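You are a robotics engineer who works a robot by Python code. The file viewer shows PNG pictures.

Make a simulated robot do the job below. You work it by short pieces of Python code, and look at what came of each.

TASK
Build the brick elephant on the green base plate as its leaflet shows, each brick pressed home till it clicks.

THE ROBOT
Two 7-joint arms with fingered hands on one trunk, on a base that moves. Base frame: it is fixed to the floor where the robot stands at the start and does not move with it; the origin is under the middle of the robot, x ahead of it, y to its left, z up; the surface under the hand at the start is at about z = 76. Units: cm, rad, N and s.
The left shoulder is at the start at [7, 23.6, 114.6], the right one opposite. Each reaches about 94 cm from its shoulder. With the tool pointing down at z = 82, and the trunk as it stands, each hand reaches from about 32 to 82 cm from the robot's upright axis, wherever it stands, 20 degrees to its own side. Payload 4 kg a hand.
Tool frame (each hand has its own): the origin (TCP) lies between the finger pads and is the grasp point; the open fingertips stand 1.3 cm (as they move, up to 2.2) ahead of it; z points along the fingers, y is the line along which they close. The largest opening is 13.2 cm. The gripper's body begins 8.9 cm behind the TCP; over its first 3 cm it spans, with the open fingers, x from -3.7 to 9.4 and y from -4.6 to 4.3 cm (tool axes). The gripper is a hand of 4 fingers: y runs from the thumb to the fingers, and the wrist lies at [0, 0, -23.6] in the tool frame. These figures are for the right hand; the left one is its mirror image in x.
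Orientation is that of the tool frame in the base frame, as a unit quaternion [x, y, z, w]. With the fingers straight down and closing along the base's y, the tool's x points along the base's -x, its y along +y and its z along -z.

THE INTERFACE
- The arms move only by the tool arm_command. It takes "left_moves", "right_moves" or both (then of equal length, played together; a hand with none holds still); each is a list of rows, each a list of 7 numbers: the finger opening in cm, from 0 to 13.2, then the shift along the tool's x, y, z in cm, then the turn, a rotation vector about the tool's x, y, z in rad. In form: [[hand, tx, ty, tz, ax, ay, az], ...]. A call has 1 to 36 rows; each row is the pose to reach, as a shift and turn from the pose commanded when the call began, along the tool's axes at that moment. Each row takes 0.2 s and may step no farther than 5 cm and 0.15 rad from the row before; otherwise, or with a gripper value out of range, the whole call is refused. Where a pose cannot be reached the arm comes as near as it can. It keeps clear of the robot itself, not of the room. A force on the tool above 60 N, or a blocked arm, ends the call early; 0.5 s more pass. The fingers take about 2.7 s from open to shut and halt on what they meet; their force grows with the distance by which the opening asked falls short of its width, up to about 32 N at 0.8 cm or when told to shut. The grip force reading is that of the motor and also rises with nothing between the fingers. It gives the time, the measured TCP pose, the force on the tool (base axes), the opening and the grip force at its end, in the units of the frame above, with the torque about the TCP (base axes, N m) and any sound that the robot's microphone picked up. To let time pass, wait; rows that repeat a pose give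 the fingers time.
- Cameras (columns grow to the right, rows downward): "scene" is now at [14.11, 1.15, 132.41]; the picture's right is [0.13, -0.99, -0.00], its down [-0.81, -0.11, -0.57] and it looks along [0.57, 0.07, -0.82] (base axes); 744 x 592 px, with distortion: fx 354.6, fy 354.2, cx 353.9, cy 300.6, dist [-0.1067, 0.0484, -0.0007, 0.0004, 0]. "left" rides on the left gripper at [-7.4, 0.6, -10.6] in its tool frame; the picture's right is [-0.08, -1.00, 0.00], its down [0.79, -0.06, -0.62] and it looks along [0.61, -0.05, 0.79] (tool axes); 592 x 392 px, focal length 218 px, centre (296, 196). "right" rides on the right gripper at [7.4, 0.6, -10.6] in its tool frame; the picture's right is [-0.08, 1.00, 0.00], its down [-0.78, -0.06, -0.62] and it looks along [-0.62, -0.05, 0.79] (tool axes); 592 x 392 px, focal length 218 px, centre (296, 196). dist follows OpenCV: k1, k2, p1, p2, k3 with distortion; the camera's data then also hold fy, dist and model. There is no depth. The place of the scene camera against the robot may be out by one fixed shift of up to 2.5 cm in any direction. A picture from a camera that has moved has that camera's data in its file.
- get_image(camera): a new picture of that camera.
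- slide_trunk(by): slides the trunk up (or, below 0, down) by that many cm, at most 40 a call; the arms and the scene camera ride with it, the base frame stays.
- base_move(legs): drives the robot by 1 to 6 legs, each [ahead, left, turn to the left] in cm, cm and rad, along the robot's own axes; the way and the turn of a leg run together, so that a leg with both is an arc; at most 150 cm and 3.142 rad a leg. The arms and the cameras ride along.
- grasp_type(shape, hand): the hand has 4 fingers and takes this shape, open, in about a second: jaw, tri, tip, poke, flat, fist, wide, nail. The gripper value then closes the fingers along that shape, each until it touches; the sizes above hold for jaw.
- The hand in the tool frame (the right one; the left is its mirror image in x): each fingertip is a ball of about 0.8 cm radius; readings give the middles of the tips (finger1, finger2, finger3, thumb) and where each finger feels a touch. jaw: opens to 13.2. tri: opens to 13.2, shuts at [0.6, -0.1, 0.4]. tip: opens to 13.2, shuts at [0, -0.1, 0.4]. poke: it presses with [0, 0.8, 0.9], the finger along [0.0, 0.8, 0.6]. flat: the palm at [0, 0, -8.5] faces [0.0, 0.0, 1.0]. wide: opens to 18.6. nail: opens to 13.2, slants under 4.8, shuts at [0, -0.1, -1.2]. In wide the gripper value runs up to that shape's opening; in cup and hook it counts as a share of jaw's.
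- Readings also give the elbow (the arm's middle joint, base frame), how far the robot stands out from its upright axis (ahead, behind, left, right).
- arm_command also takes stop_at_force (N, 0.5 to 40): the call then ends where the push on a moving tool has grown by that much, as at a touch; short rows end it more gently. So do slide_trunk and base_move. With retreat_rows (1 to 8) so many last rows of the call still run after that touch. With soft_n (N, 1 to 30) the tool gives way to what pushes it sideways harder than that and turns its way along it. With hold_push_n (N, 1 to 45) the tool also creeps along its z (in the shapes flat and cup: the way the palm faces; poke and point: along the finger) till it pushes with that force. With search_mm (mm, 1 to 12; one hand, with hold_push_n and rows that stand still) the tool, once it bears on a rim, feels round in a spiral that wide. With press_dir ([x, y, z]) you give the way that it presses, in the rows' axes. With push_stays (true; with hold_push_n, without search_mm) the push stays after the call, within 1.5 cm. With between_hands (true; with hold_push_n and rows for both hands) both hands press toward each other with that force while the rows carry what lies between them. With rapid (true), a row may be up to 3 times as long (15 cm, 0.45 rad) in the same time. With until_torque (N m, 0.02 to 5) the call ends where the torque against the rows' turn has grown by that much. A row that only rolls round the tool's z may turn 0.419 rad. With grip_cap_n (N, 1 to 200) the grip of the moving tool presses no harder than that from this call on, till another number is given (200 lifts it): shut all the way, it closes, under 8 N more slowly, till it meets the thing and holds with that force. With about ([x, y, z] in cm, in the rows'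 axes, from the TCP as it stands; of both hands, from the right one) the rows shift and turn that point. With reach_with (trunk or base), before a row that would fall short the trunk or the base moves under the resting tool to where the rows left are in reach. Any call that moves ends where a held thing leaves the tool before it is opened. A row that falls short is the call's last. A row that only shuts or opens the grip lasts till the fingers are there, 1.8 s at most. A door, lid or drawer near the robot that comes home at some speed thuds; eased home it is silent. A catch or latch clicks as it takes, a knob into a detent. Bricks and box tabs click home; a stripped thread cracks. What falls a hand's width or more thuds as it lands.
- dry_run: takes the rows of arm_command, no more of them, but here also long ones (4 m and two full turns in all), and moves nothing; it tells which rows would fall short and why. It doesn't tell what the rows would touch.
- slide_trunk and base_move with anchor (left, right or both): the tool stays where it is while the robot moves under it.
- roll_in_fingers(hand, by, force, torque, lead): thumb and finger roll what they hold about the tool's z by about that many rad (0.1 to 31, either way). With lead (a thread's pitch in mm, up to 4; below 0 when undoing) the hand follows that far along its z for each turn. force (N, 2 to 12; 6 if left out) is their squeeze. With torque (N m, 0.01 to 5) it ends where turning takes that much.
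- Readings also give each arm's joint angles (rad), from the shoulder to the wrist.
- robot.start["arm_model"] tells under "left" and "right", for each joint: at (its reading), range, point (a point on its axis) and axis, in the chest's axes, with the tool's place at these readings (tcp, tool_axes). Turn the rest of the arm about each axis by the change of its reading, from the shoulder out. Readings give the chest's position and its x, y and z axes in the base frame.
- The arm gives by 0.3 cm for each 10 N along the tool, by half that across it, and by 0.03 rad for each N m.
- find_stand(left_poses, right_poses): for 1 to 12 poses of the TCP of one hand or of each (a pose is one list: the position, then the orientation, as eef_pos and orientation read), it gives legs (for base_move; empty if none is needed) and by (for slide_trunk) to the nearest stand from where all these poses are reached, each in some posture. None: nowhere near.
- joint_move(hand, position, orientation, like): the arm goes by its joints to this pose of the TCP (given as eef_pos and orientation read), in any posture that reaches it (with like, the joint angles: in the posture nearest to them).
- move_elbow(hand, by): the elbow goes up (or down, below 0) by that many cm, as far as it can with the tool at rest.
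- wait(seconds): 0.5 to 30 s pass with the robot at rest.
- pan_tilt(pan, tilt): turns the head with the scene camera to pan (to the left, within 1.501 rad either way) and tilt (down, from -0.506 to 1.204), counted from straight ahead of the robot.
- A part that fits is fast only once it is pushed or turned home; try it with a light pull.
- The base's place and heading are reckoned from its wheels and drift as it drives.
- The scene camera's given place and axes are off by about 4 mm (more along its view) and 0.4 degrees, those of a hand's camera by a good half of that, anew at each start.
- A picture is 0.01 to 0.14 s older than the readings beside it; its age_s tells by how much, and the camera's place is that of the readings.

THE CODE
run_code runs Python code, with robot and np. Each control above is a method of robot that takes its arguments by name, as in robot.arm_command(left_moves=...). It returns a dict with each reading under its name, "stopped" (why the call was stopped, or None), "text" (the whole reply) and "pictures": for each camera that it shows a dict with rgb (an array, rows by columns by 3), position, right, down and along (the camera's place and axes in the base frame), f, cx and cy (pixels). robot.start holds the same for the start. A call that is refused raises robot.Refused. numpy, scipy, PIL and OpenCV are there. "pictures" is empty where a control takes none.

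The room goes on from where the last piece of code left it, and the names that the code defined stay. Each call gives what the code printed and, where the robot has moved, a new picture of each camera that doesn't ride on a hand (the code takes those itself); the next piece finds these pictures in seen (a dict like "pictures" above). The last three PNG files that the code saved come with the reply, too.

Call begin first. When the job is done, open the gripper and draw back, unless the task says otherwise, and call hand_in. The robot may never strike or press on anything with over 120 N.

Request:
begin()

```text
The code runs in /workdir/runs/start0.
time: 0.0
left_eef_pos: [44.85, 18.65, 100.77]
left_orientation: [0.0, 1.0, 0.001, -0.001]
left_contact_force: [0.5, 0.2, -0.7]
left_moment: [-0.01, 0.02, 0.02]
left_finger_gap: 13.18
left_gripper_force: 0.1
left_shape: jaw
left_fingertips: [[-2.25, 7.42, 0.52], [-0.03, 7.33, 0.48], [2.32, 7.41, 0.45], [0.03, -7.6, 0.4]]
left_joint angles: [2.272, 0.695, -1.878, 2.068, -1.461, 0.536, -1.82]
left_elbow: [29.48, 43.62, 132.58]
right_eef_pos: [57.25, -22.57, 106.25]
right_orientation: [0.0, 1.0, -0.001, -0.001]
right_contact_force: [-0.2, 0.2, 0.6]
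right_moment: [0.01, -0.05, 0.03]
right_finger_gap: 13.2
right_gripper_force: 0.1
right_shape: jaw
right_fingertips: [[2.32, 7.41, 0.5], [0.03, 7.39, 0.6], [-2.27, 7.39, 0.5], [0.04, -7.52, 0.37]]
right_joint angles: [2.365, 0.461, -2.187, 1.471, -1.461, 0.705, 0.829]
right_elbow: [31.1, -36.67, 136.2]
trunk travel left (down, up): [-62.5, 31.5]
robot x, y, heading: [-0.02, 0.25, 0.003]
stands out: [62.7, 28.8, 50.9, 45.1]
chest position: [0.39, 0.06, 114.5]
chest axes: [[1.0, 0.0, -0.0036], [0.0, 1.0, -0.0001], [0.0036, 0.0001, 1.0]]
head pan, tilt: [0.131, 0.96]
at 0 s; pictures: scene
```

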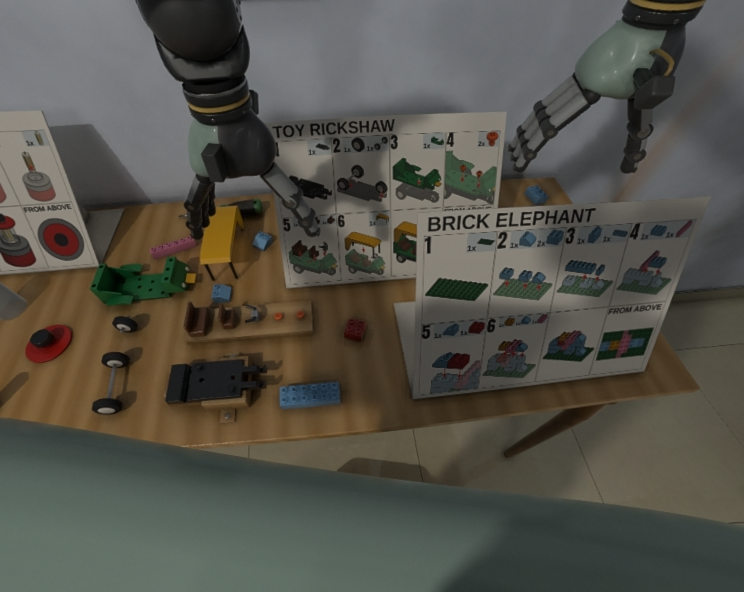

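```python
import numpy as np, cv2, json
from PIL import Image
print({k:(v if k not in('pictures',) else list(v.keys())) for k,v in robot.start.items() if k!='text'})
p=robot.start['pictures']['scene']
print({k:v for k,v in p.items() if k!='rgb'})
def save(img,name,scale=1):
    im=Image.fromarray(np.asarray(img).astype(np.uint8))
    if scale!=1: im=im.resize((int(im.width*scale),int(im.height*scale)),Image.BICUBIC)
    im.save(name)
l=robot.get_image(camera='left'); r=robot.get_image(camera='right')
print(l.keys())
save(l['pictures']['left']['rgb'],'l.png',2)
save(r['pictures']['right']['rgb'],'r.png',2)
save(p['rgb'][180:420,390:720],'s.png',4)
print({k:v for k,v in l['pictures']['left'].items() if k!='rgb'})
```

```text
{'stopped': None, 'time': 0.0, 'left_eef_pos': [44.85, 18.65, 100.77], 'left_orientation': [0.0, 1.0, 0.001, -0.001], 'left_contact_force': [0.5, 0.2, -0.7], 'left_moment': [-0.01, 0.02, 0.02], 'left_finger_gap': 13.18, 'left_gripper_force': 0.1, 'left_shape': 'jaw', 'left_fingertips': [[-2.25, 7.42, 0.52], [-0.03, 7.33, 0.48], [2.32, 7.41, 0.45], [0.03, -7.6, 0.4]], 'left_joint angles': [2.272, 0.695, -1.878, 2.068, -1.461, 0.536, -1.82], 'left_elbow': [29.48, 43.62, 132.58], 'right_eef_pos': [57.25, -22.57, 106.25], 'right_orientation': [0.0, 1.0, -0.001, -0.001], 'right_contact_force': [-0.2, 0.2, 0.6], 'right_moment': [0.01, -0.05, 0.03], 'right_finger_gap': 13.2, 'right_gripper_force': 0.1, 'right_shape': 'jaw', 'right_fingertips': [[2.32, 7.41, 0.5], [0.03, 7.39, 0.6], [-2.27, 7.39, 0.5], [0.04, -7.52, 0.37]], 'right_joint angles': [2.365, 0.461, -2.187, 1.471, -1.461, 0.705, 0.829], 'right_elbow': [31.1, -36.67, 136.2], 'trunk travel left (down, up)': [-62.5, 31.5], 'robot x, y, heading': [-0.02, 0.25, 0.003], 'stands out': [62.7, 28.8, 50.9, 45.1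], 'chest position': [0.39, 0.06, 114.5], 'chest axes': [[1.0, 0.0, -0.0036], [0.0, 1.0, -0.0001], [0.0036, 0.0001, 1.0]], 'head pan, tilt': [0.131, 0.96], 'pictures': ['scene', 'right', 'left'], 'arm_model': {'left': {'at': [2.27224, 0.69394, -1.8785, 2.06752, -1.46067, 0.53651, -1.82108], 'range': [[-1.15192, 2.96706], [-0.40143, 2.56563], [-2.56563, 2.56563], [0.03491, 2.51327], [-1.46608, 1.46608], [-2.00713, 2.00713], [-3.00197, 3.00197]], 'point': [[6.59, 16.21, 0.05], [6.59, 23.54, 0.05], [12.69, 30.2, 5.25], [29.0, 43.45, 17.88], [40.06, 17.53, 16.89], [43.99, 18.53, 10.17], [44.02, 18.54, 4.67]], 'axis': [[0.0, -1.0, -0.0001], [-0.648, -0.0001, 0.7616], [-0.5855, -0.6395, -0.4982], [0.47, 0.233, -0.8514], [-0.8295, -0.2131, -0.5163], [-0.2482, 0.9687, -0.001], [-0.0061, -0.0005, 1.0]], 'slides': [False, False, False, False, False, False, False], 'tcp': [44.13, 18.55, -13.47], 'tool_axes': [[-1.0, -0.0005, -0.0061], [-0.0005, 1.0, 0.0005], [0.0061, 0.0005, -1.0]]}, 'right': {'at': [2.3644, 0.45989, -2.18602, 1.47079, -1.46119, 0.70581, 0.82833], 'range': [[-1.15192, 2.96706], [-0.40143, 2.56563], [-2.56563, 2.56563], [0.03491, 2.51327], [-1.46608, 1.46608], [-2.00713, 2.00713], [-3.00197, 3.00197]], 'point': [[6.59, -16.24, 0.05], [6.59, -23.57, 0.05], [13.12, -28.19, 6.73], [30.43, -36.69, 21.86], [52.5, -19.15, 21.69], [56.28, -22.6, 15.74], [56.32, -22.6, 10.24]], 'axis': [[0.0, -1.0, -0.0001], [0.7154, 0.0001, -0.6987], [0.6261, -0.444, 0.641], [-0.4052, 0.5171, 0.7539], [0.5565, -0.5148, 0.6522], [0.6767, 0.7363, 0.0038], [0.0059, -0.0003, -1.0]], 'slides': [False, False, False, False, False, False, False], 'tcp': [56.42, -22.6, -7.89], 'tool_axes': [[-1.0, 0.0007, -0.0059], [0.0007, 1.0, -0.0003], [0.0059, -0.0003, -1.0]]}}}
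{'position': array([ 14.11,   1.15, 132.41]), 'right': array([ 1.298e-01, -9.915e-01, -3.000e-04]), 'down': array([-0.8139, -0.1063, -0.5712]), 'along': array([ 0.5664,  0.0744, -0.8208]), 'f': 354.6, 'cx': 353.9, 'cy': 300.6, 'fy': 354.2, 'dist': array([-0.1067,  0.0484, -0.0007,  0.0004,  0.    ]), 'model': 'radial', 'age_s': 0.027}
dict_keys(['stopped', 'text', 'taken', 'pictures'])
{'position': array([ 52.15,  19.05, 111.14]), 'right': array([ 0.077 , -0.9971,  0.    ]), 'down': array([-0.7837, -0.0604,  0.6181]), 'along': array([-0.6164, -0.0477, -0.786 ]), 'f': 217.6, 'cx': 296.0, 'cy': 196.0, 'age_s': 0.04}
at 0 s; pictures: l.png, r.png, s.png
```

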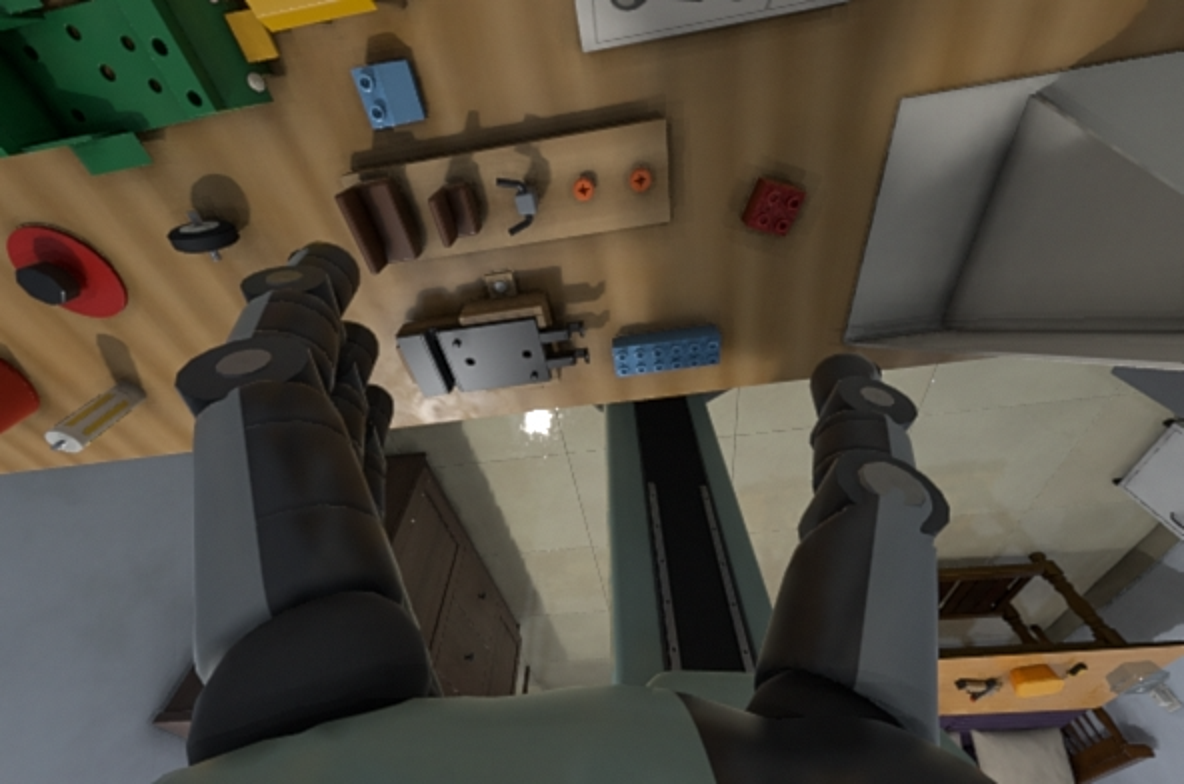

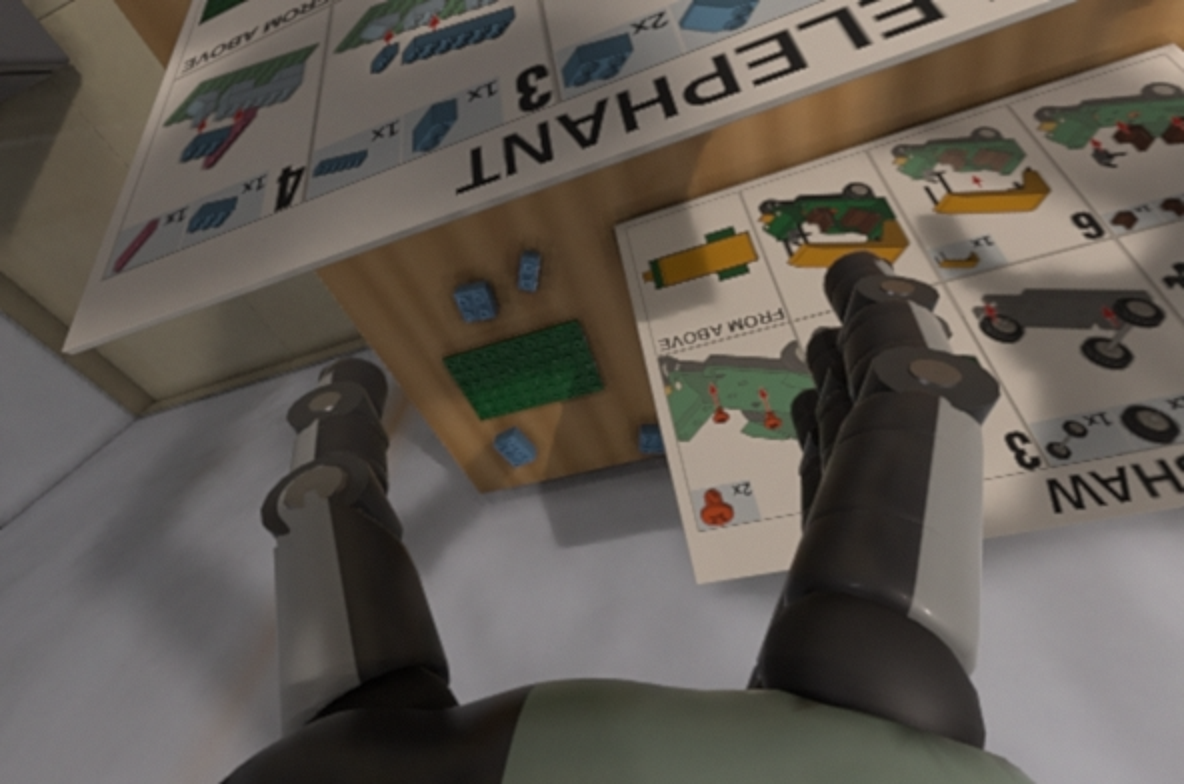

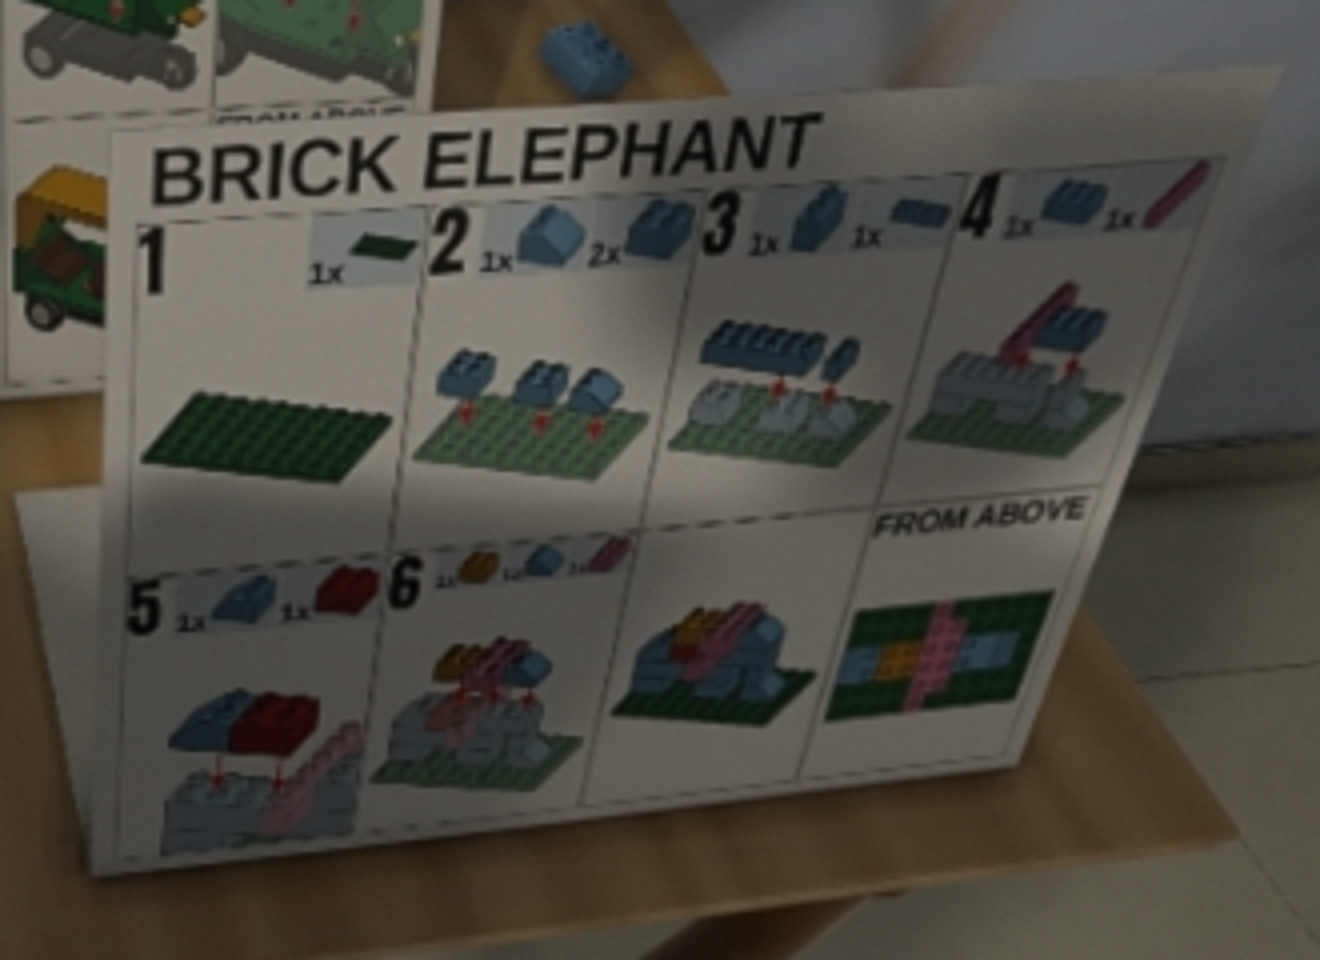

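```python
from scipy.spatial.transform import Rotation as Rot
import time
def ray(p,u,v):
    if 'dist' in p and p.get('dist') is not None:
        K=np.array([[p['f'],0,p['cx']],[0,p.get('fy',p['f']),p['cy']],[0,0,1]])
        xy=cv2.undistortPointsIter(np.array([[[u,v]]],float),K,np.array(p['dist'],float),None,None,(3,50,1e-9))[0,0]
    else: xy=np.array([(u-p['cx'])/p['f'],(v-p['cy'])/p['f']])
    d=np.array(p['along'])+xy[0]*np.array(p['right'])+xy[1]*np.array(p['down'])
    return np.array(p['position'],float),d/np.linalg.norm(d)
def onz(p,u,v,z=76):
    o,d=ray(p,u,v); return o+d*(z-o[2])/d[2]
def proj(p,X):
    X=np.atleast_2d(np.array(X,float))-np.array(p['position'])
    c=np.stack([X@np.array(p['right']),X@np.array(p['down']),X@np.array(p['along'])],1)
    x=c[:,0]/c[:,2]; y=c[:,1]/c[:,2]
    if 'dist' in p and p.get('dist') is not None:
        k1,k2,p1,p2,k3=p['dist']; r2=x*x+y*y; s=1+k1*r2+k2*r2**2+k3*r2**3
        x,y=x*s+2*p1*x*y+p2*(r2+2*x*x), y*s+p1*(r2+2*y*y)+2*p2*x*y
    return np.stack([p['cx']+p['f']*x,p['cy']+p.get('fy',p['f'])*y],1)
def tri(obs):
    A=np.zeros((3,3));b=np.zeros(3)
    for p,u,v in obs:
        o,d=ray(p,u,v);M=np.eye(3)-np.outer(d,d);A+=M;b+=M@o
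    X=np.linalg.solve(A,b)
    return X,[np.round(proj(p,X)[0]-[u,v],1).tolist() for p,u,v in obs]
def cam(c): return robot.get_image(camera=c)['pictures'][c]
S0=robot.start['pictures']['scene'];L0=l['pictures']['left'];R0=r['pictures']['right']
np.set_printoptions(precision=2,suppress=True,linewidth=160)
for n,uv in dict(leafBL=(413,398),leafBR=(645,373),tblFR=(699,389),tblF=(300,438),tblBR=(555,178),rickBL=(286,288),red=(355,330),b26=(310,395),pink=(173,247),slope=(222,293),sl2=(262,240),b=(536,194)).items(): print(n,onz(S0,*uv))
for n,uv in dict(p1=(444,357),p2=(580,320),p3=(605,389),p4=(481,419),b1=(476,302),b2=(529,271),b3=(516,447),b4=(652,440),tblBR=(482,492),rickBR=(615,224)).items(): print(n,onz(R0,uv[0]/2,uv[1]/2))
print(tri([(S0,711,197),(R0,65/2,352/2)]))
print(tri([(S0,506,112),(R0,697/2,583/2)]))
a=robot.pan_tilt(pan=0.8,tilt=0.9); S1=cam('scene'); save(S1['rgb'],'a.png',1.6)
a=robot.pan_tilt(pan=-0.6,tilt=0.8); S2=cam('scene'); save(S2['rgb'],'b.png',1.6)
a=robot.pan_tilt(pan=0.0,tilt=0.8)
```

```text
leafBL [34.95 -5.89 76.  ]
leafBR [ 44.12 -47.13  76.  ]
tblFR [ 42.18 -55.55  76.  ]
tblF [26.21 11.17 76.  ]
tblBR [ 99.88 -42.13  76.  ]
rickBL [54.32 20.1  76.  ]
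red [46.54  5.21 76.  ]
b26 [33.28 10.98 76.  ]
pink [62.27 48.27 76.  ]
slope [51.45 32.62 76.  ]
sl2 [66.69 28.68 76.  ]
b [ 91.99 -35.56  76.  ]
p1 [ 75.38 -40.73  76.  ]
p2 [ 71.9 -25.1  76. ]
p3 [ 81.27 -23.01  76.  ]
p4 [ 84.82 -38.76  76.  ]
b1 [ 69.02 -35.53  76.  ]
b2 [ 66.16 -29.56  76.  ]
b3 [ 90.04 -35.3   76.  ]
b4 [ 90.12 -17.4   76.  ]
tblBR [ 98.76 -41.92  76.  ]
rickBR [ 62.32 -20.98  76.  ]
(array([ 56.67, -41.2 , 103.81]), [[0.9, -0.5], [1.6, -0.6]])
(array([ 77.95, -17.29, 102.2 ]), [[-0.2, 1.7], [0.5, 2.2]])
at 5 s; pictures: scene, a.png, b.png
```

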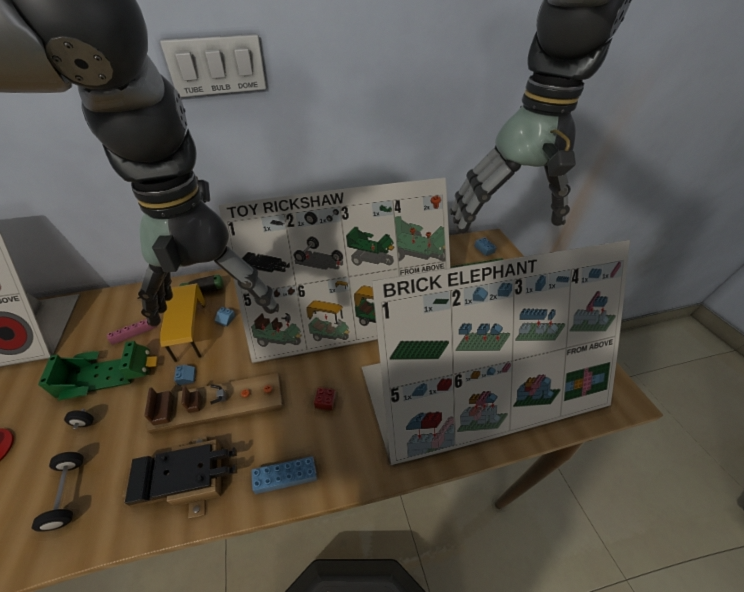

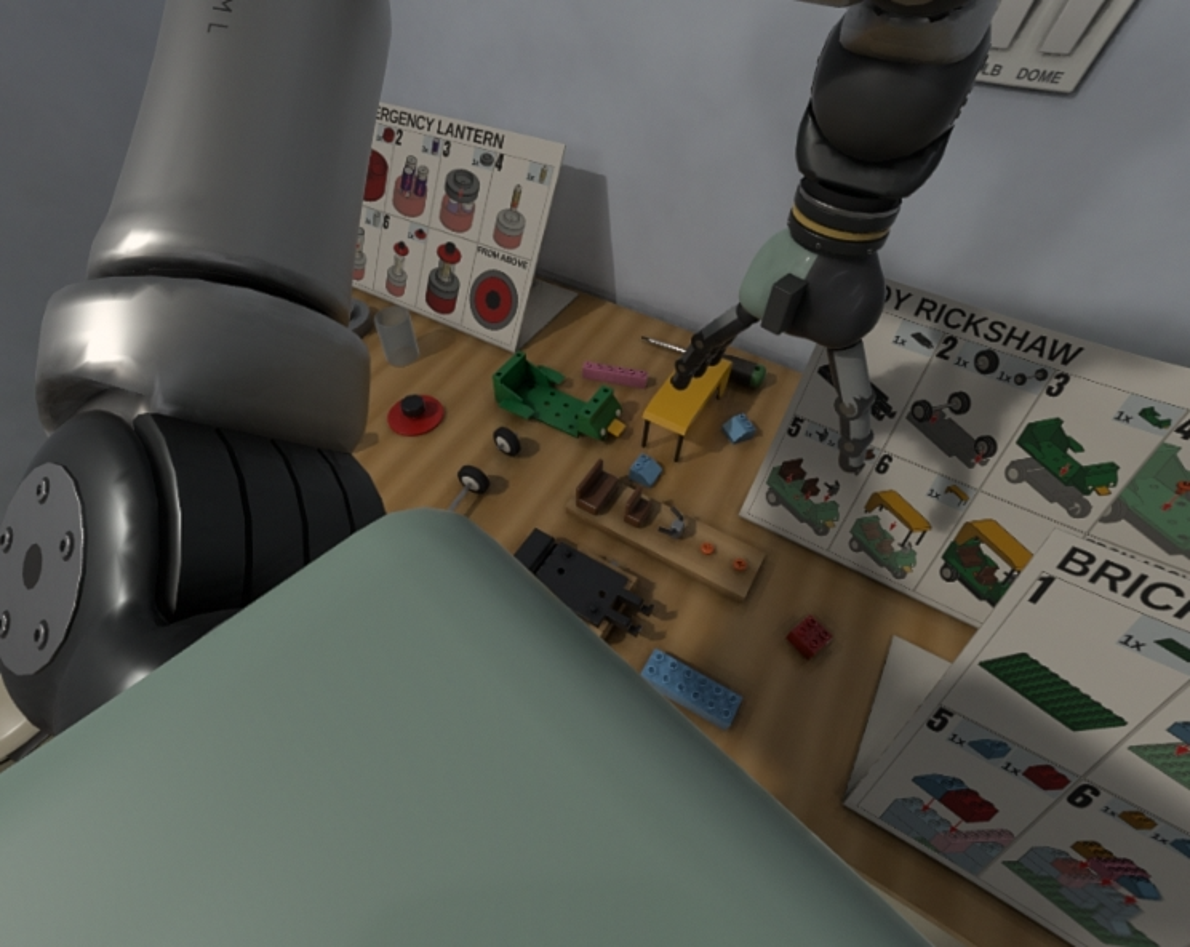

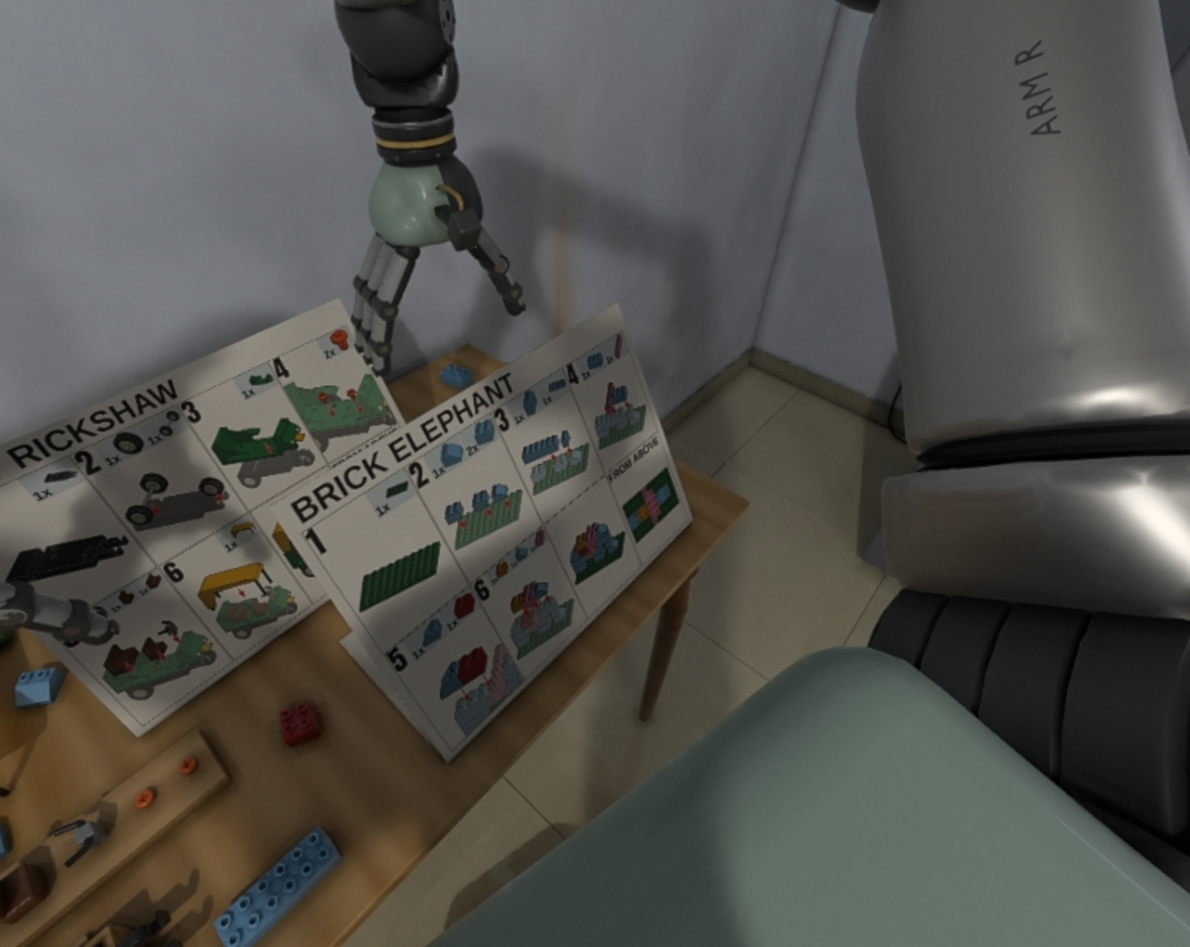

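```python
a=robot.slide_trunk(by=30); print(a['text'])
a=robot.pan_tilt(pan=-0.3,tilt=0.9); S3=cam('scene'); save(S3['rgb'],'a.png',1.6)
a=robot.pan_tilt(pan=-1.2,tilt=0.7); S4=cam('scene'); save(S4['rgb'],'b.png',1.6)
R1=cam('right');L1=cam('left'); save(np.vstack([R1['rgb'][::-1,::-1],L1['rgb']]),'c.png',1.8)
a=robot.pan_tilt(pan=0.4,tilt=0.95)
```

```text
time: 9.0
left_eef_pos: [44.89, 18.52, 130.66]
left_orientation: [0.0, 1.0, 0.001, -0.001]
left_contact_force: [0.6, 0.2, 0.2]
left_moment: [0.02, 0.0, 0.05]
left_finger_gap: 13.18
left_gripper_force: 0.0
left_shape: jaw
left_fingertips: [[-2.25, 7.42, 0.52], [-0.03, 7.33, 0.48], [2.32, 7.41, 0.45], [0.03, -7.6, 0.4]]
left_joint angles: [2.271, 0.695, -1.88, 2.072, -1.457, 0.536, -1.817]
left_elbow: [29.65, 43.61, 162.58]
right_eef_pos: [57.24, -22.74, 136.0]
right_orientation: [0.0, 1.0, -0.001, -0.001]
right_contact_force: [0.4, -0.1, -0.3]
right_moment: [0.03, -0.01, -0.03]
right_finger_gap: 13.2
right_gripper_force: 0.1
right_shape: jaw
right_fingertips: [[2.32, 7.41, 0.5], [0.03, 7.39, 0.6], [-2.27, 7.39, 0.5], [0.04, -7.52, 0.37]]
right_joint angles: [2.367, 0.461, -2.19, 1.477, -1.456, 0.707, 0.833]
right_elbow: [31.2, -36.41, 166.11]
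trunk travel left (down, up): [-92.5, 1.5]
robot x, y, heading: [-0.02, 0.25, 0.003]
stands out: [62.8, 28.8, 50.9, 45.2]
chest position: [0.59, 0.08, 144.65]
chest axes: [[1.0, 0.0, -0.0038], [0.0, 1.0, -0.0001], [0.0038, 0.0001, 1.0]]
head pan, tilt: [0.0, 0.799]
at 14 s; pictures: scene, a.png, b.png, c.png
```

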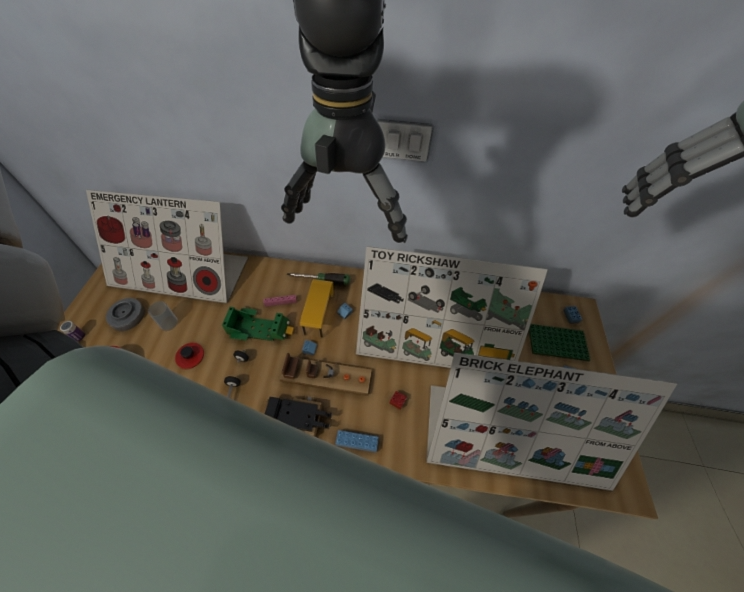

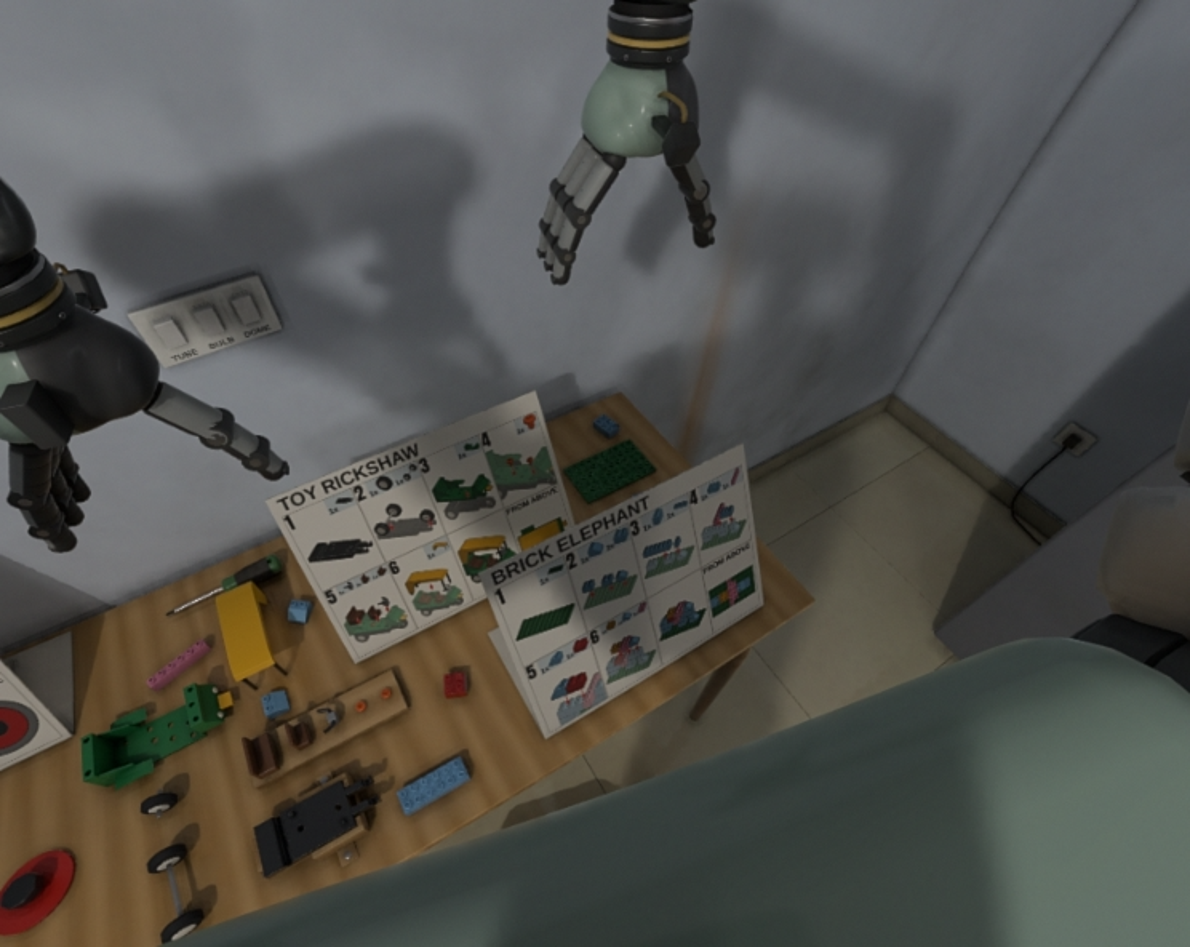

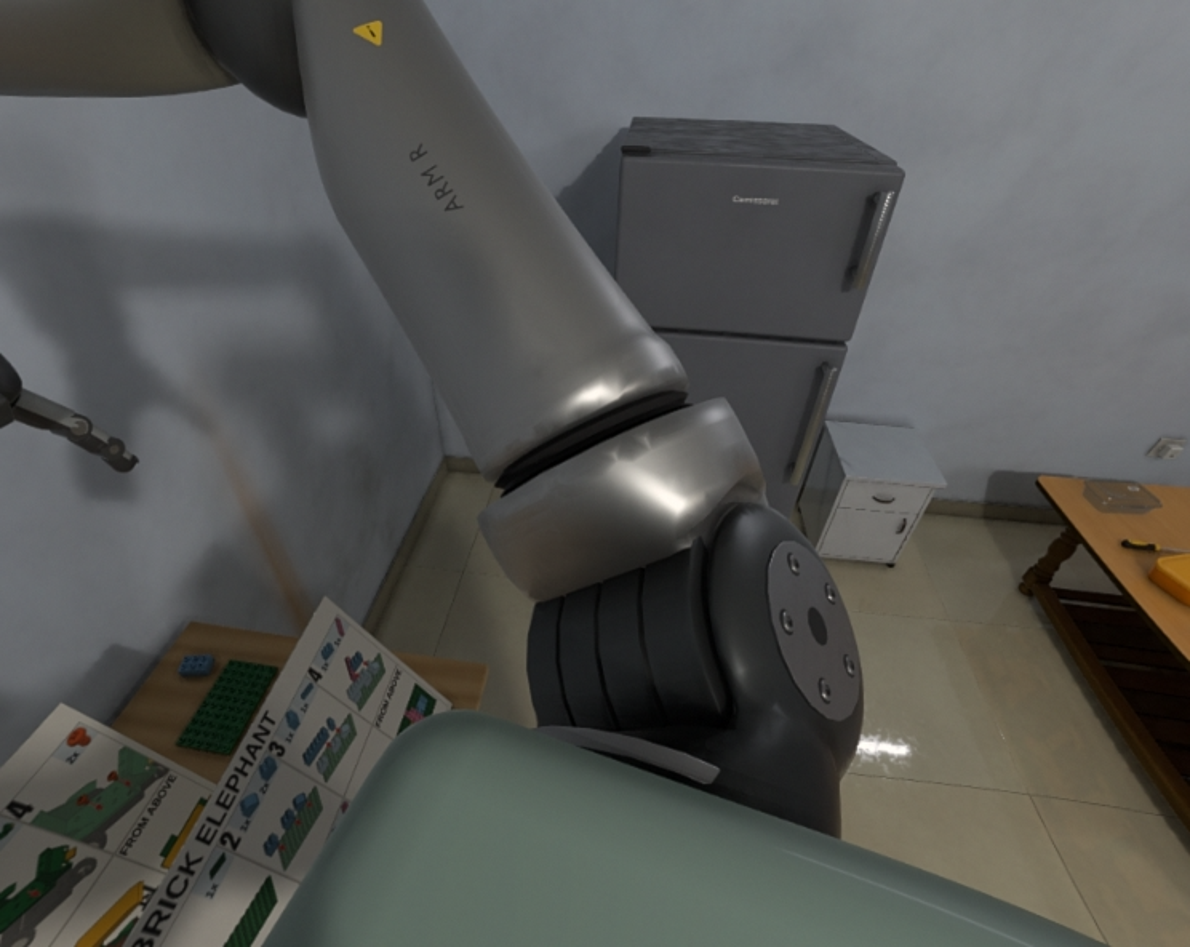

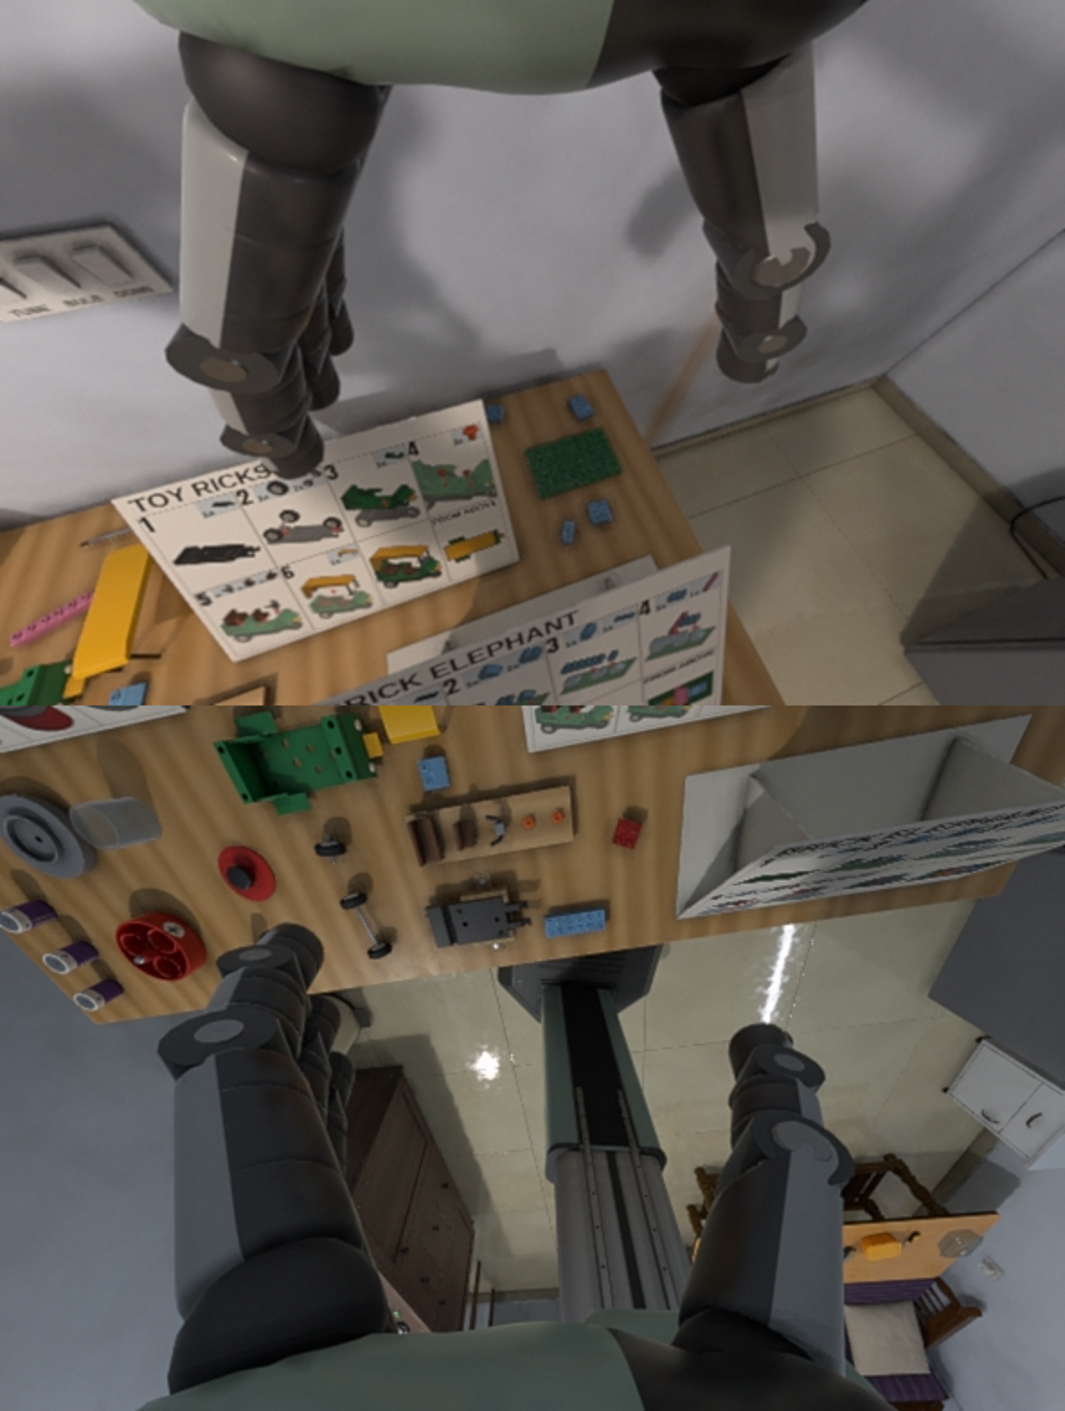

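```python
AM=robot.start['arm_model']
ST={}
def upd(a):
    for k,v in a.items():
        if k not in('pictures','text'): ST[k]=v
    ST['text']=a.get('text')
    return a
upd(a)
def chestT(st=None):
    st=st or ST
    A=np.array(st['chest axes'],float).T
    u,_,vt=np.linalg.svd(A); return u@vt,np.array(st['chest position'],float)
def fk_chest(h,q):
    m=AM[h]; R=np.eye(3); t=np.zeros(3); pts=[];axs=[]
    for i in range(7):
        p=np.array(m['point'][i]); ax=np.array(m['axis'][i]); ax=ax/np.linalg.norm(ax)
        pts.append(R@p+t); axs.append(R@ax)
        Ri=Rot.from_rotvec(ax*(q[i]-m['at'][i])).as_matrix()
        t=R@(p-Ri@p)+t; R=R@Ri
    return R@np.array(m['tcp'])+t, R@np.array(m['tool_axes']).T, np.array(pts), np.array(axs)
def fk(h,q,ch=None):
    Rc,pc=ch or chestT(); p,R,pts,axs=fk_chest(h,q)
    return Rc@p+pc,Rc@R,pts@Rc.T+pc
def pose(h):
    return np.array(ST[h+'_eef_pos'],float),Rot.from_quat(ST[h+'_orientation']).as_matrix()
for h in('left','right'):
    p_,R_,pts=fk(h,ST[h+'_joint angles']); print(h,p_,pose(h)[0]); print(pts)
print('fridge',onz(S3,935/1.6,635/1.6,0),onz(R1,592-903/1.8,392-648/1.8,0),onz(L1,930/1.8,(998-706)/1.8,0))
print('corner',onz(S3,890/1.6,408/1.6,0),onz(R1,592-878/1.8,392-388/1.8,0),onz(S4,447/1.6,472/1.6,0))
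print('wall',onz(S3,755/1.6,482/1.6,0),onz(S3,1040/1.6,540/1.6,0))
print('fridge front R',onz(S4,783/1.6,560/1.6,0), 'cab',onz(S4,820/1.6,560/1.6,0),onz(S4,893/1.6,568/1.6,0))
print('table2',onz(S4,1035/1.6,477/1.6,75),onz(S4,1189/1.6,660/1.6,75))
print('tbl',onz(S3,814/1.6,600/1.6),onz(S3,621/1.6,392/1.6),onz(L1,98/1.8,(1024-706)/1.8))
print('tri tbl corner',tri([(S3,814/1.6,600/1.6),(S0,699,389),(S2,749/1.6,502/1.6)]))
print('tri tbl back',tri([(S3,621/1.6,392/1.6),(S0,555,178),(R0,482/2,492/2),(R1,592-607/1.8,392-369/1.8)]))
print('elephant TL',tri([(S3,478/1.6,571/1.6),(S0,418,213)]),'rick TL',tri([(S3,265/1.6,497/1.6),(R1,592-111/1.8,392-498/1.8)]))
print('eleph base',onz(L1,678/1.8,(917-706)/1.8),onz(L1,686/1.8,(776-706)/1.8),onz(L1,1032/1.8,(716-706)/1.8))
```

```text
left [ 44.57  18.64 131.01] [ 44.85  18.63 130.72]
[[  7.15  16.29 144.67]
 [  7.15  23.62 144.67]
 [ 13.25  30.29 149.86]
 [ 29.58  43.56 162.44]
 [ 40.62  17.64 161.38]
 [ 44.53  18.63 154.65]
 [ 44.54  18.64 149.15]]
right [ 56.92 -22.49 136.56] [ 57.26 -22.56 136.23]
[[  7.15 -16.16 144.68]
 [  7.15 -23.49 144.68]
 [ 13.69 -28.1  151.36]
 [ 31.03 -36.59 166.47]
 [ 53.1  -19.05 166.14]
 [ 56.88 -22.5  160.19]
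 [ 56.89 -22.5  154.69]]
fridge [  43.89 -132.59    0.  ] [  43.61 -132.82    0.  ] [ -14.15 -148.93    0.  ]
corner [ 133.45 -182.66    0.  ] [ 132.27 -182.69    0.  ] [ 132.9  -178.45    0.  ]
wall [ 115.39 -107.15    0.  ] [  61.1  -193.61    0.  ]
fridge front R [ -17.46 -178.44    0.  ] cab [ -31.53 -183.68    0.  ] [ -59.6  -189.58    0.  ]
table2 [ -66.67 -155.65   75.  ] [ -79.44 -103.14   75.  ]
tbl [ 42.28 -55.75  76.  ] [ 99.99 -42.17  76.  ] [  2.95 101.9   76.  ]
tri tbl corner (array([ 42.38, -56.03,  75.62]), [[0.2, -0.0], [0.5, -0.1], [-0.4, 0.3]])
tri tbl back (array([ 99.52, -42.2 ,  75.95]), [[0.6, 1.0], [0.4, 1.0], [-0.3, 1.6], [1.0, 0.5]])
elephant TL (array([ 50.01,  -2.49, 101.7 ]), [[-0.1, 0.0], [0.2, 0.0]]) rick TL (array([ 67.31,  22.29, 104.11]), [[0.9, 0.9], [1.0, 1.0]])
eleph base [32.65 -6.57 76.  ] [51.25 -1.85 76.  ] [ 60.64 -43.23  76.  ]
at 14 s; pictures: none, as the robot has not moved
```

```python
TH=0.235; TO=np.array([42.3,-55.9,0]); 
def Rz(a): return Rot.from_rotvec([0,0,a]).as_matrix()
def Ry(a): return Rot.from_rotvec([0,a,0]).as_matrix()
def Rx(a): return Rot.from_rotvec([a,0,0]).as_matrix()
def T2B(u,v,z): return TO+Rz(TH)@np.array([u,v,z],float)
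def B2T(p): return Rz(-TH)@(np.array(p,float)-TO)
def Rd(yaw,pitch=0,roll=0): return Rz(yaw)@Ry(-pitch)@Rx(roll)@np.diag([-1.,1,-1])
GR={'left':13.2,'right':13.2}
def brief(a,h=None):
    hs=[h] if h else ['left','right']
    for h in hs:
        p,R=pose(h)
        print(h,'T',B2T(p),'F',a[h+'_contact_force'],'gap',a[h+'_finger_gap'],'gf',a[h+'_gripper_force'],'elb',B2T(a[h+'_elbow']).round(0),'q',np.round(a[h+'_joint angles'],2))
    if a.get('stopped'): print('STOPPED',a['stopped'])
    for ln in a['text'].split('\n'):
        if not ln.startswith(('time','left_','right_','trunk travel','robot x','stands out','chest','head pan')): print('  >',ln)
def mkrows(h,p1,R1,grip,step=4,astep=0.12,p0=None,R0=None,nmin=1):
    if p0 is None: p0,R0=pose(h)
    d=R0.T@(np.array(p1,float)-p0); rv=Rot.from_matrix(R0.T@R1).as_rotvec()
    n=max(nmin,int(np.ceil(np.linalg.norm(d)/step)),int(np.ceil(np.linalg.norm(rv)/astep)))
    return [[float(grip)]+[float(x) for x in d*(i+1)/n]+[float(x) for x in rv*(i+1)/n] for i in range(n)]
def goto(h,p1,R1=None,grip=None,step=4,astep=0.12,check=True,quiet=False,**kw):
    if R1 is None: R1=pose(h)[1]
    if grip is None: grip=GR[h]
    for it in range(6):
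        rows=mkrows(h,p1,R1,grip,step,astep)
        more=len(rows)>36; rows=rows[:36]
        a=upd(getattr(robot,'arm_command')(**{h+'_moves':rows},**kw)); GR[h]=grip
        if a['stopped'] or not more: break
    if not quiet: brief(a,h)
    return a
def dry(h,p1,R1):
    rows=mkrows(h,p1,R1,GR[h],1000,10,nmin=8)
    a=robot.dry_run(**{h+'_moves':rows}); return a['text']
def basepose(): return np.array(ST['robot x, y, heading'],float)
def drive_to(u,v,hd):
    x,y,h0=basepose(); t=T2B(u,v,0); d=Rz(-h0)@(t-np.array([x,y,0])); dh=TH+hd-h0
    legs=[]
    if np.linalg.norm(d)>0.3: legs.append([float(d[0]),float(d[1]),0.0])
    if abs(dh)>0.004: legs.append([0,0,float(dh)])
    a=upd(robot.base_move(legs=legs)); b=basepose(); print('base T',B2T([b[0],b[1],0]),b[2]-TH,a['stopped']); return a
print(B2T([0,0,0]))
a=drive_to(-42,45,0); brief(a)
print(dry('right',T2B(3,28,94),Rd(TH,0.47)))
a=upd(robot.pan_tilt(pan=-0.2,tilt=0.9))
```

```text
[-28.12  64.21   0.  ]
base T [-42.28  45.26   0.  ] 0.0010000000000000009 None
left T [  2.82  63.57 130.72] F [-0.2, -0.1, 0.2] gap 13.18 gf 0.0 elb [-12.  89. 162.] q [ 2.27  0.7  -1.88  2.07 -1.46  0.54 -1.82]
right T [ 15.11  22.35 136.39] F [0.0, 0.6, 0.4] gap 13.2 gf 0.0 elb [-11.   8. 166.] q [ 2.37  0.46 -2.19  1.47 -1.46  0.71  0.83]
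every row is in reach
right fingertips at the last pose, as now bent (base frame): [[35.1, -21.2, 92.4], [37.1, -20.7, 93.5], [39.1, -20.2, 94.5], [40.5, -35.2, 93.5]]
at 18 s; pictures: scene
```

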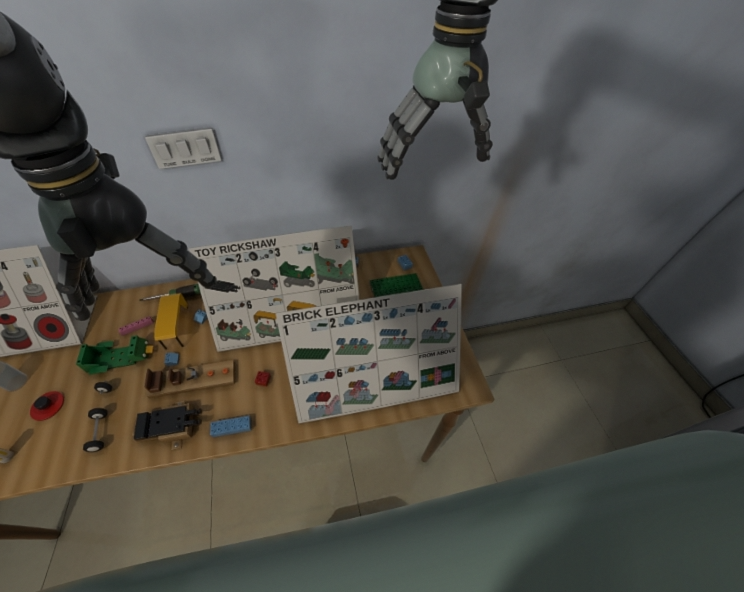

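```python
a=goto('right',T2B(2,28,128),Rd(TH,0.47))
a=upd(robot.slide_trunk(by=-15))
a=goto('right',T2B(2,28,97),Rd(TH,0.47))
P1=cam('right'); save(P1['rgb'][::-1,::-1],'a.png',2.5)
```

```text
right T [  1.92  27.77 127.93] F [-0.7, 0.8, 0.3] gap 13.2 gf 0.1 elb [-13.  -0. 160.] q [ 2.19  0.75 -1.73  2.52 -1.45  0.01  1.75]
  > right joints allow a turn about the tool's z of: [1.222, -4.712]
right T [  2.18  27.95 109.93] F [-0.3, -0.1, 0.0] gap 13.2 gf 0.0 elb [-11.   1. 143.] q [ 2.1   0.73 -1.76  2.52 -1.45 -0.1   1.78]
  > right hand out of reach, approached as far as the arm can: row 1 (row 1: joint 4, 5 at its end (1 is at the shoulder); short by 1.0 cm and 0.0 rad)
  > right joints allow a turn about the tool's z of: [1.222, -4.712]
at 25 s; pictures: scene, a.png
```

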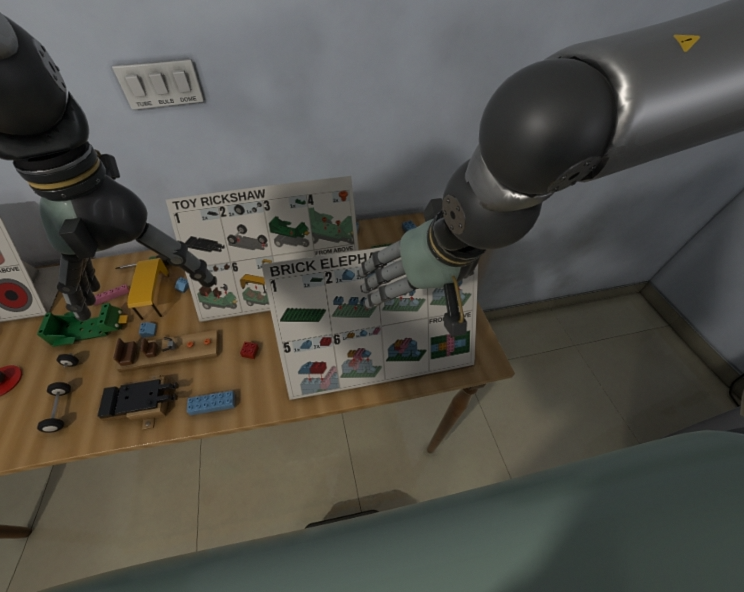

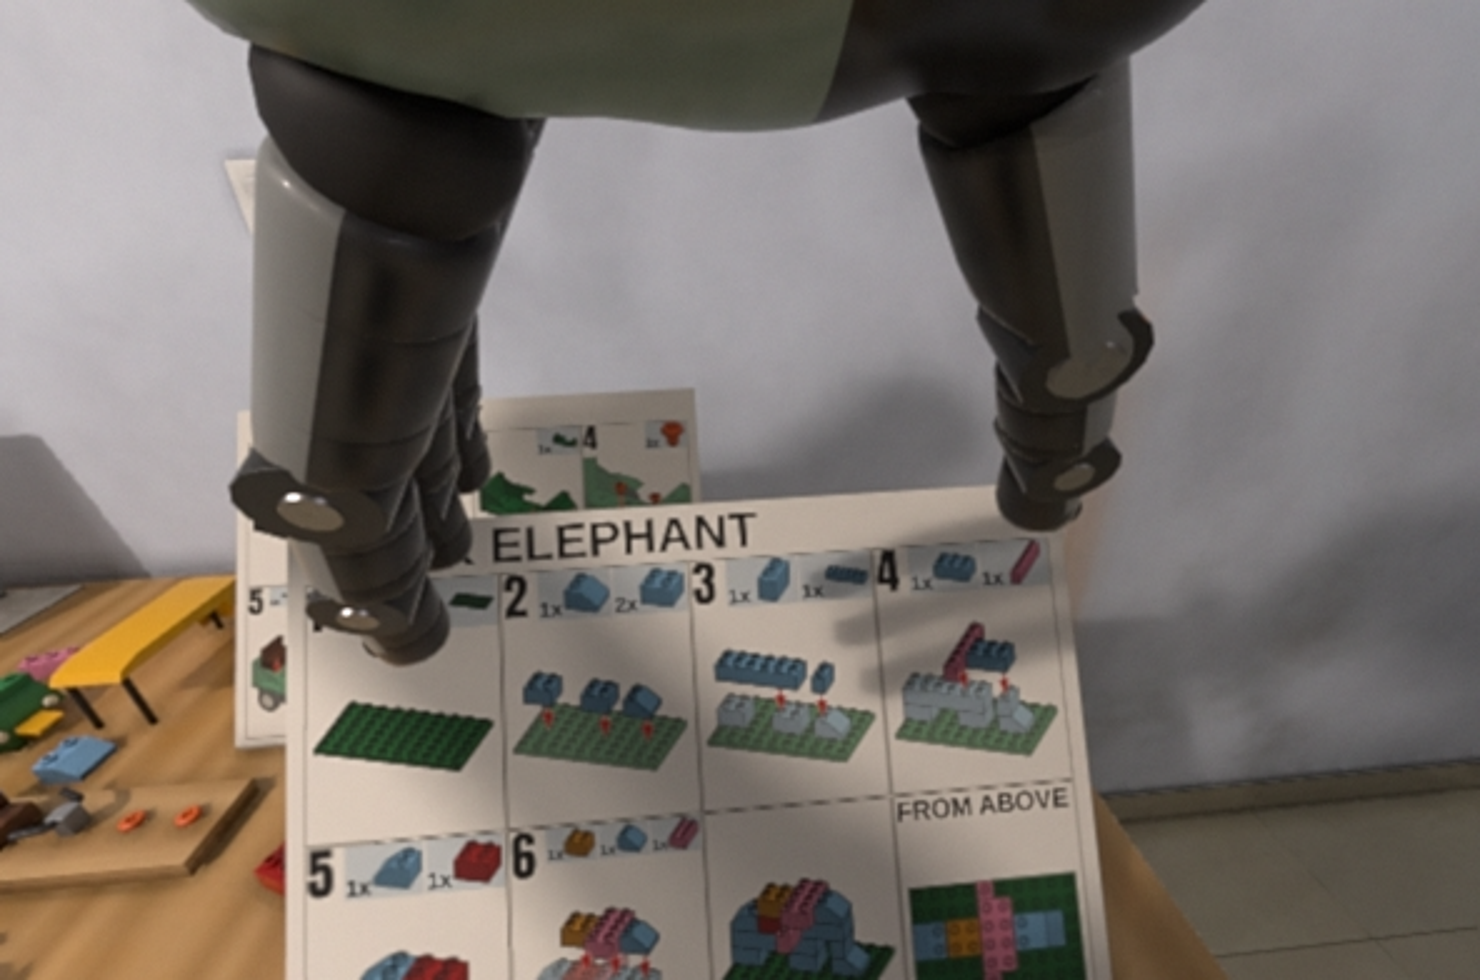

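```python
a=upd(robot.base_move(legs=[[-13,0,0]])); brief(a)
a=goto('right',T2B(3,29,98),Rd(TH,0.47))
P1=cam('right'); save(P1['rgb'][::-1,::-1],'a.png',2.5)
```

```text
left T [-10.28  63.62 115.84] F [0.2, 0.9, 0.4] gap 13.18 gf 0.1 elb [-26.  88. 148.] q [ 2.27  0.69 -1.88  2.06 -1.46  0.53 -1.82]
right T [-10.88  28.01 109.93] F [0.0, 0.4, 0.2] gap 13.2 gf 0.0 elb [-24.   1. 143.] q [ 2.09  0.73 -1.76  2.52 -1.45 -0.1   1.78]
right T [ 2.96 28.9  98.05] F [0.3, 0.3, -0.2] gap 13.2 gf 0.0 elb [-19.   4. 136.] q [ 1.83  0.62 -2.    1.98 -1.12 -0.38  1.31]
  > right joints allow a turn about the tool's z of: [1.745, -4.363]
at 28 s; pictures: scene, a.png
```

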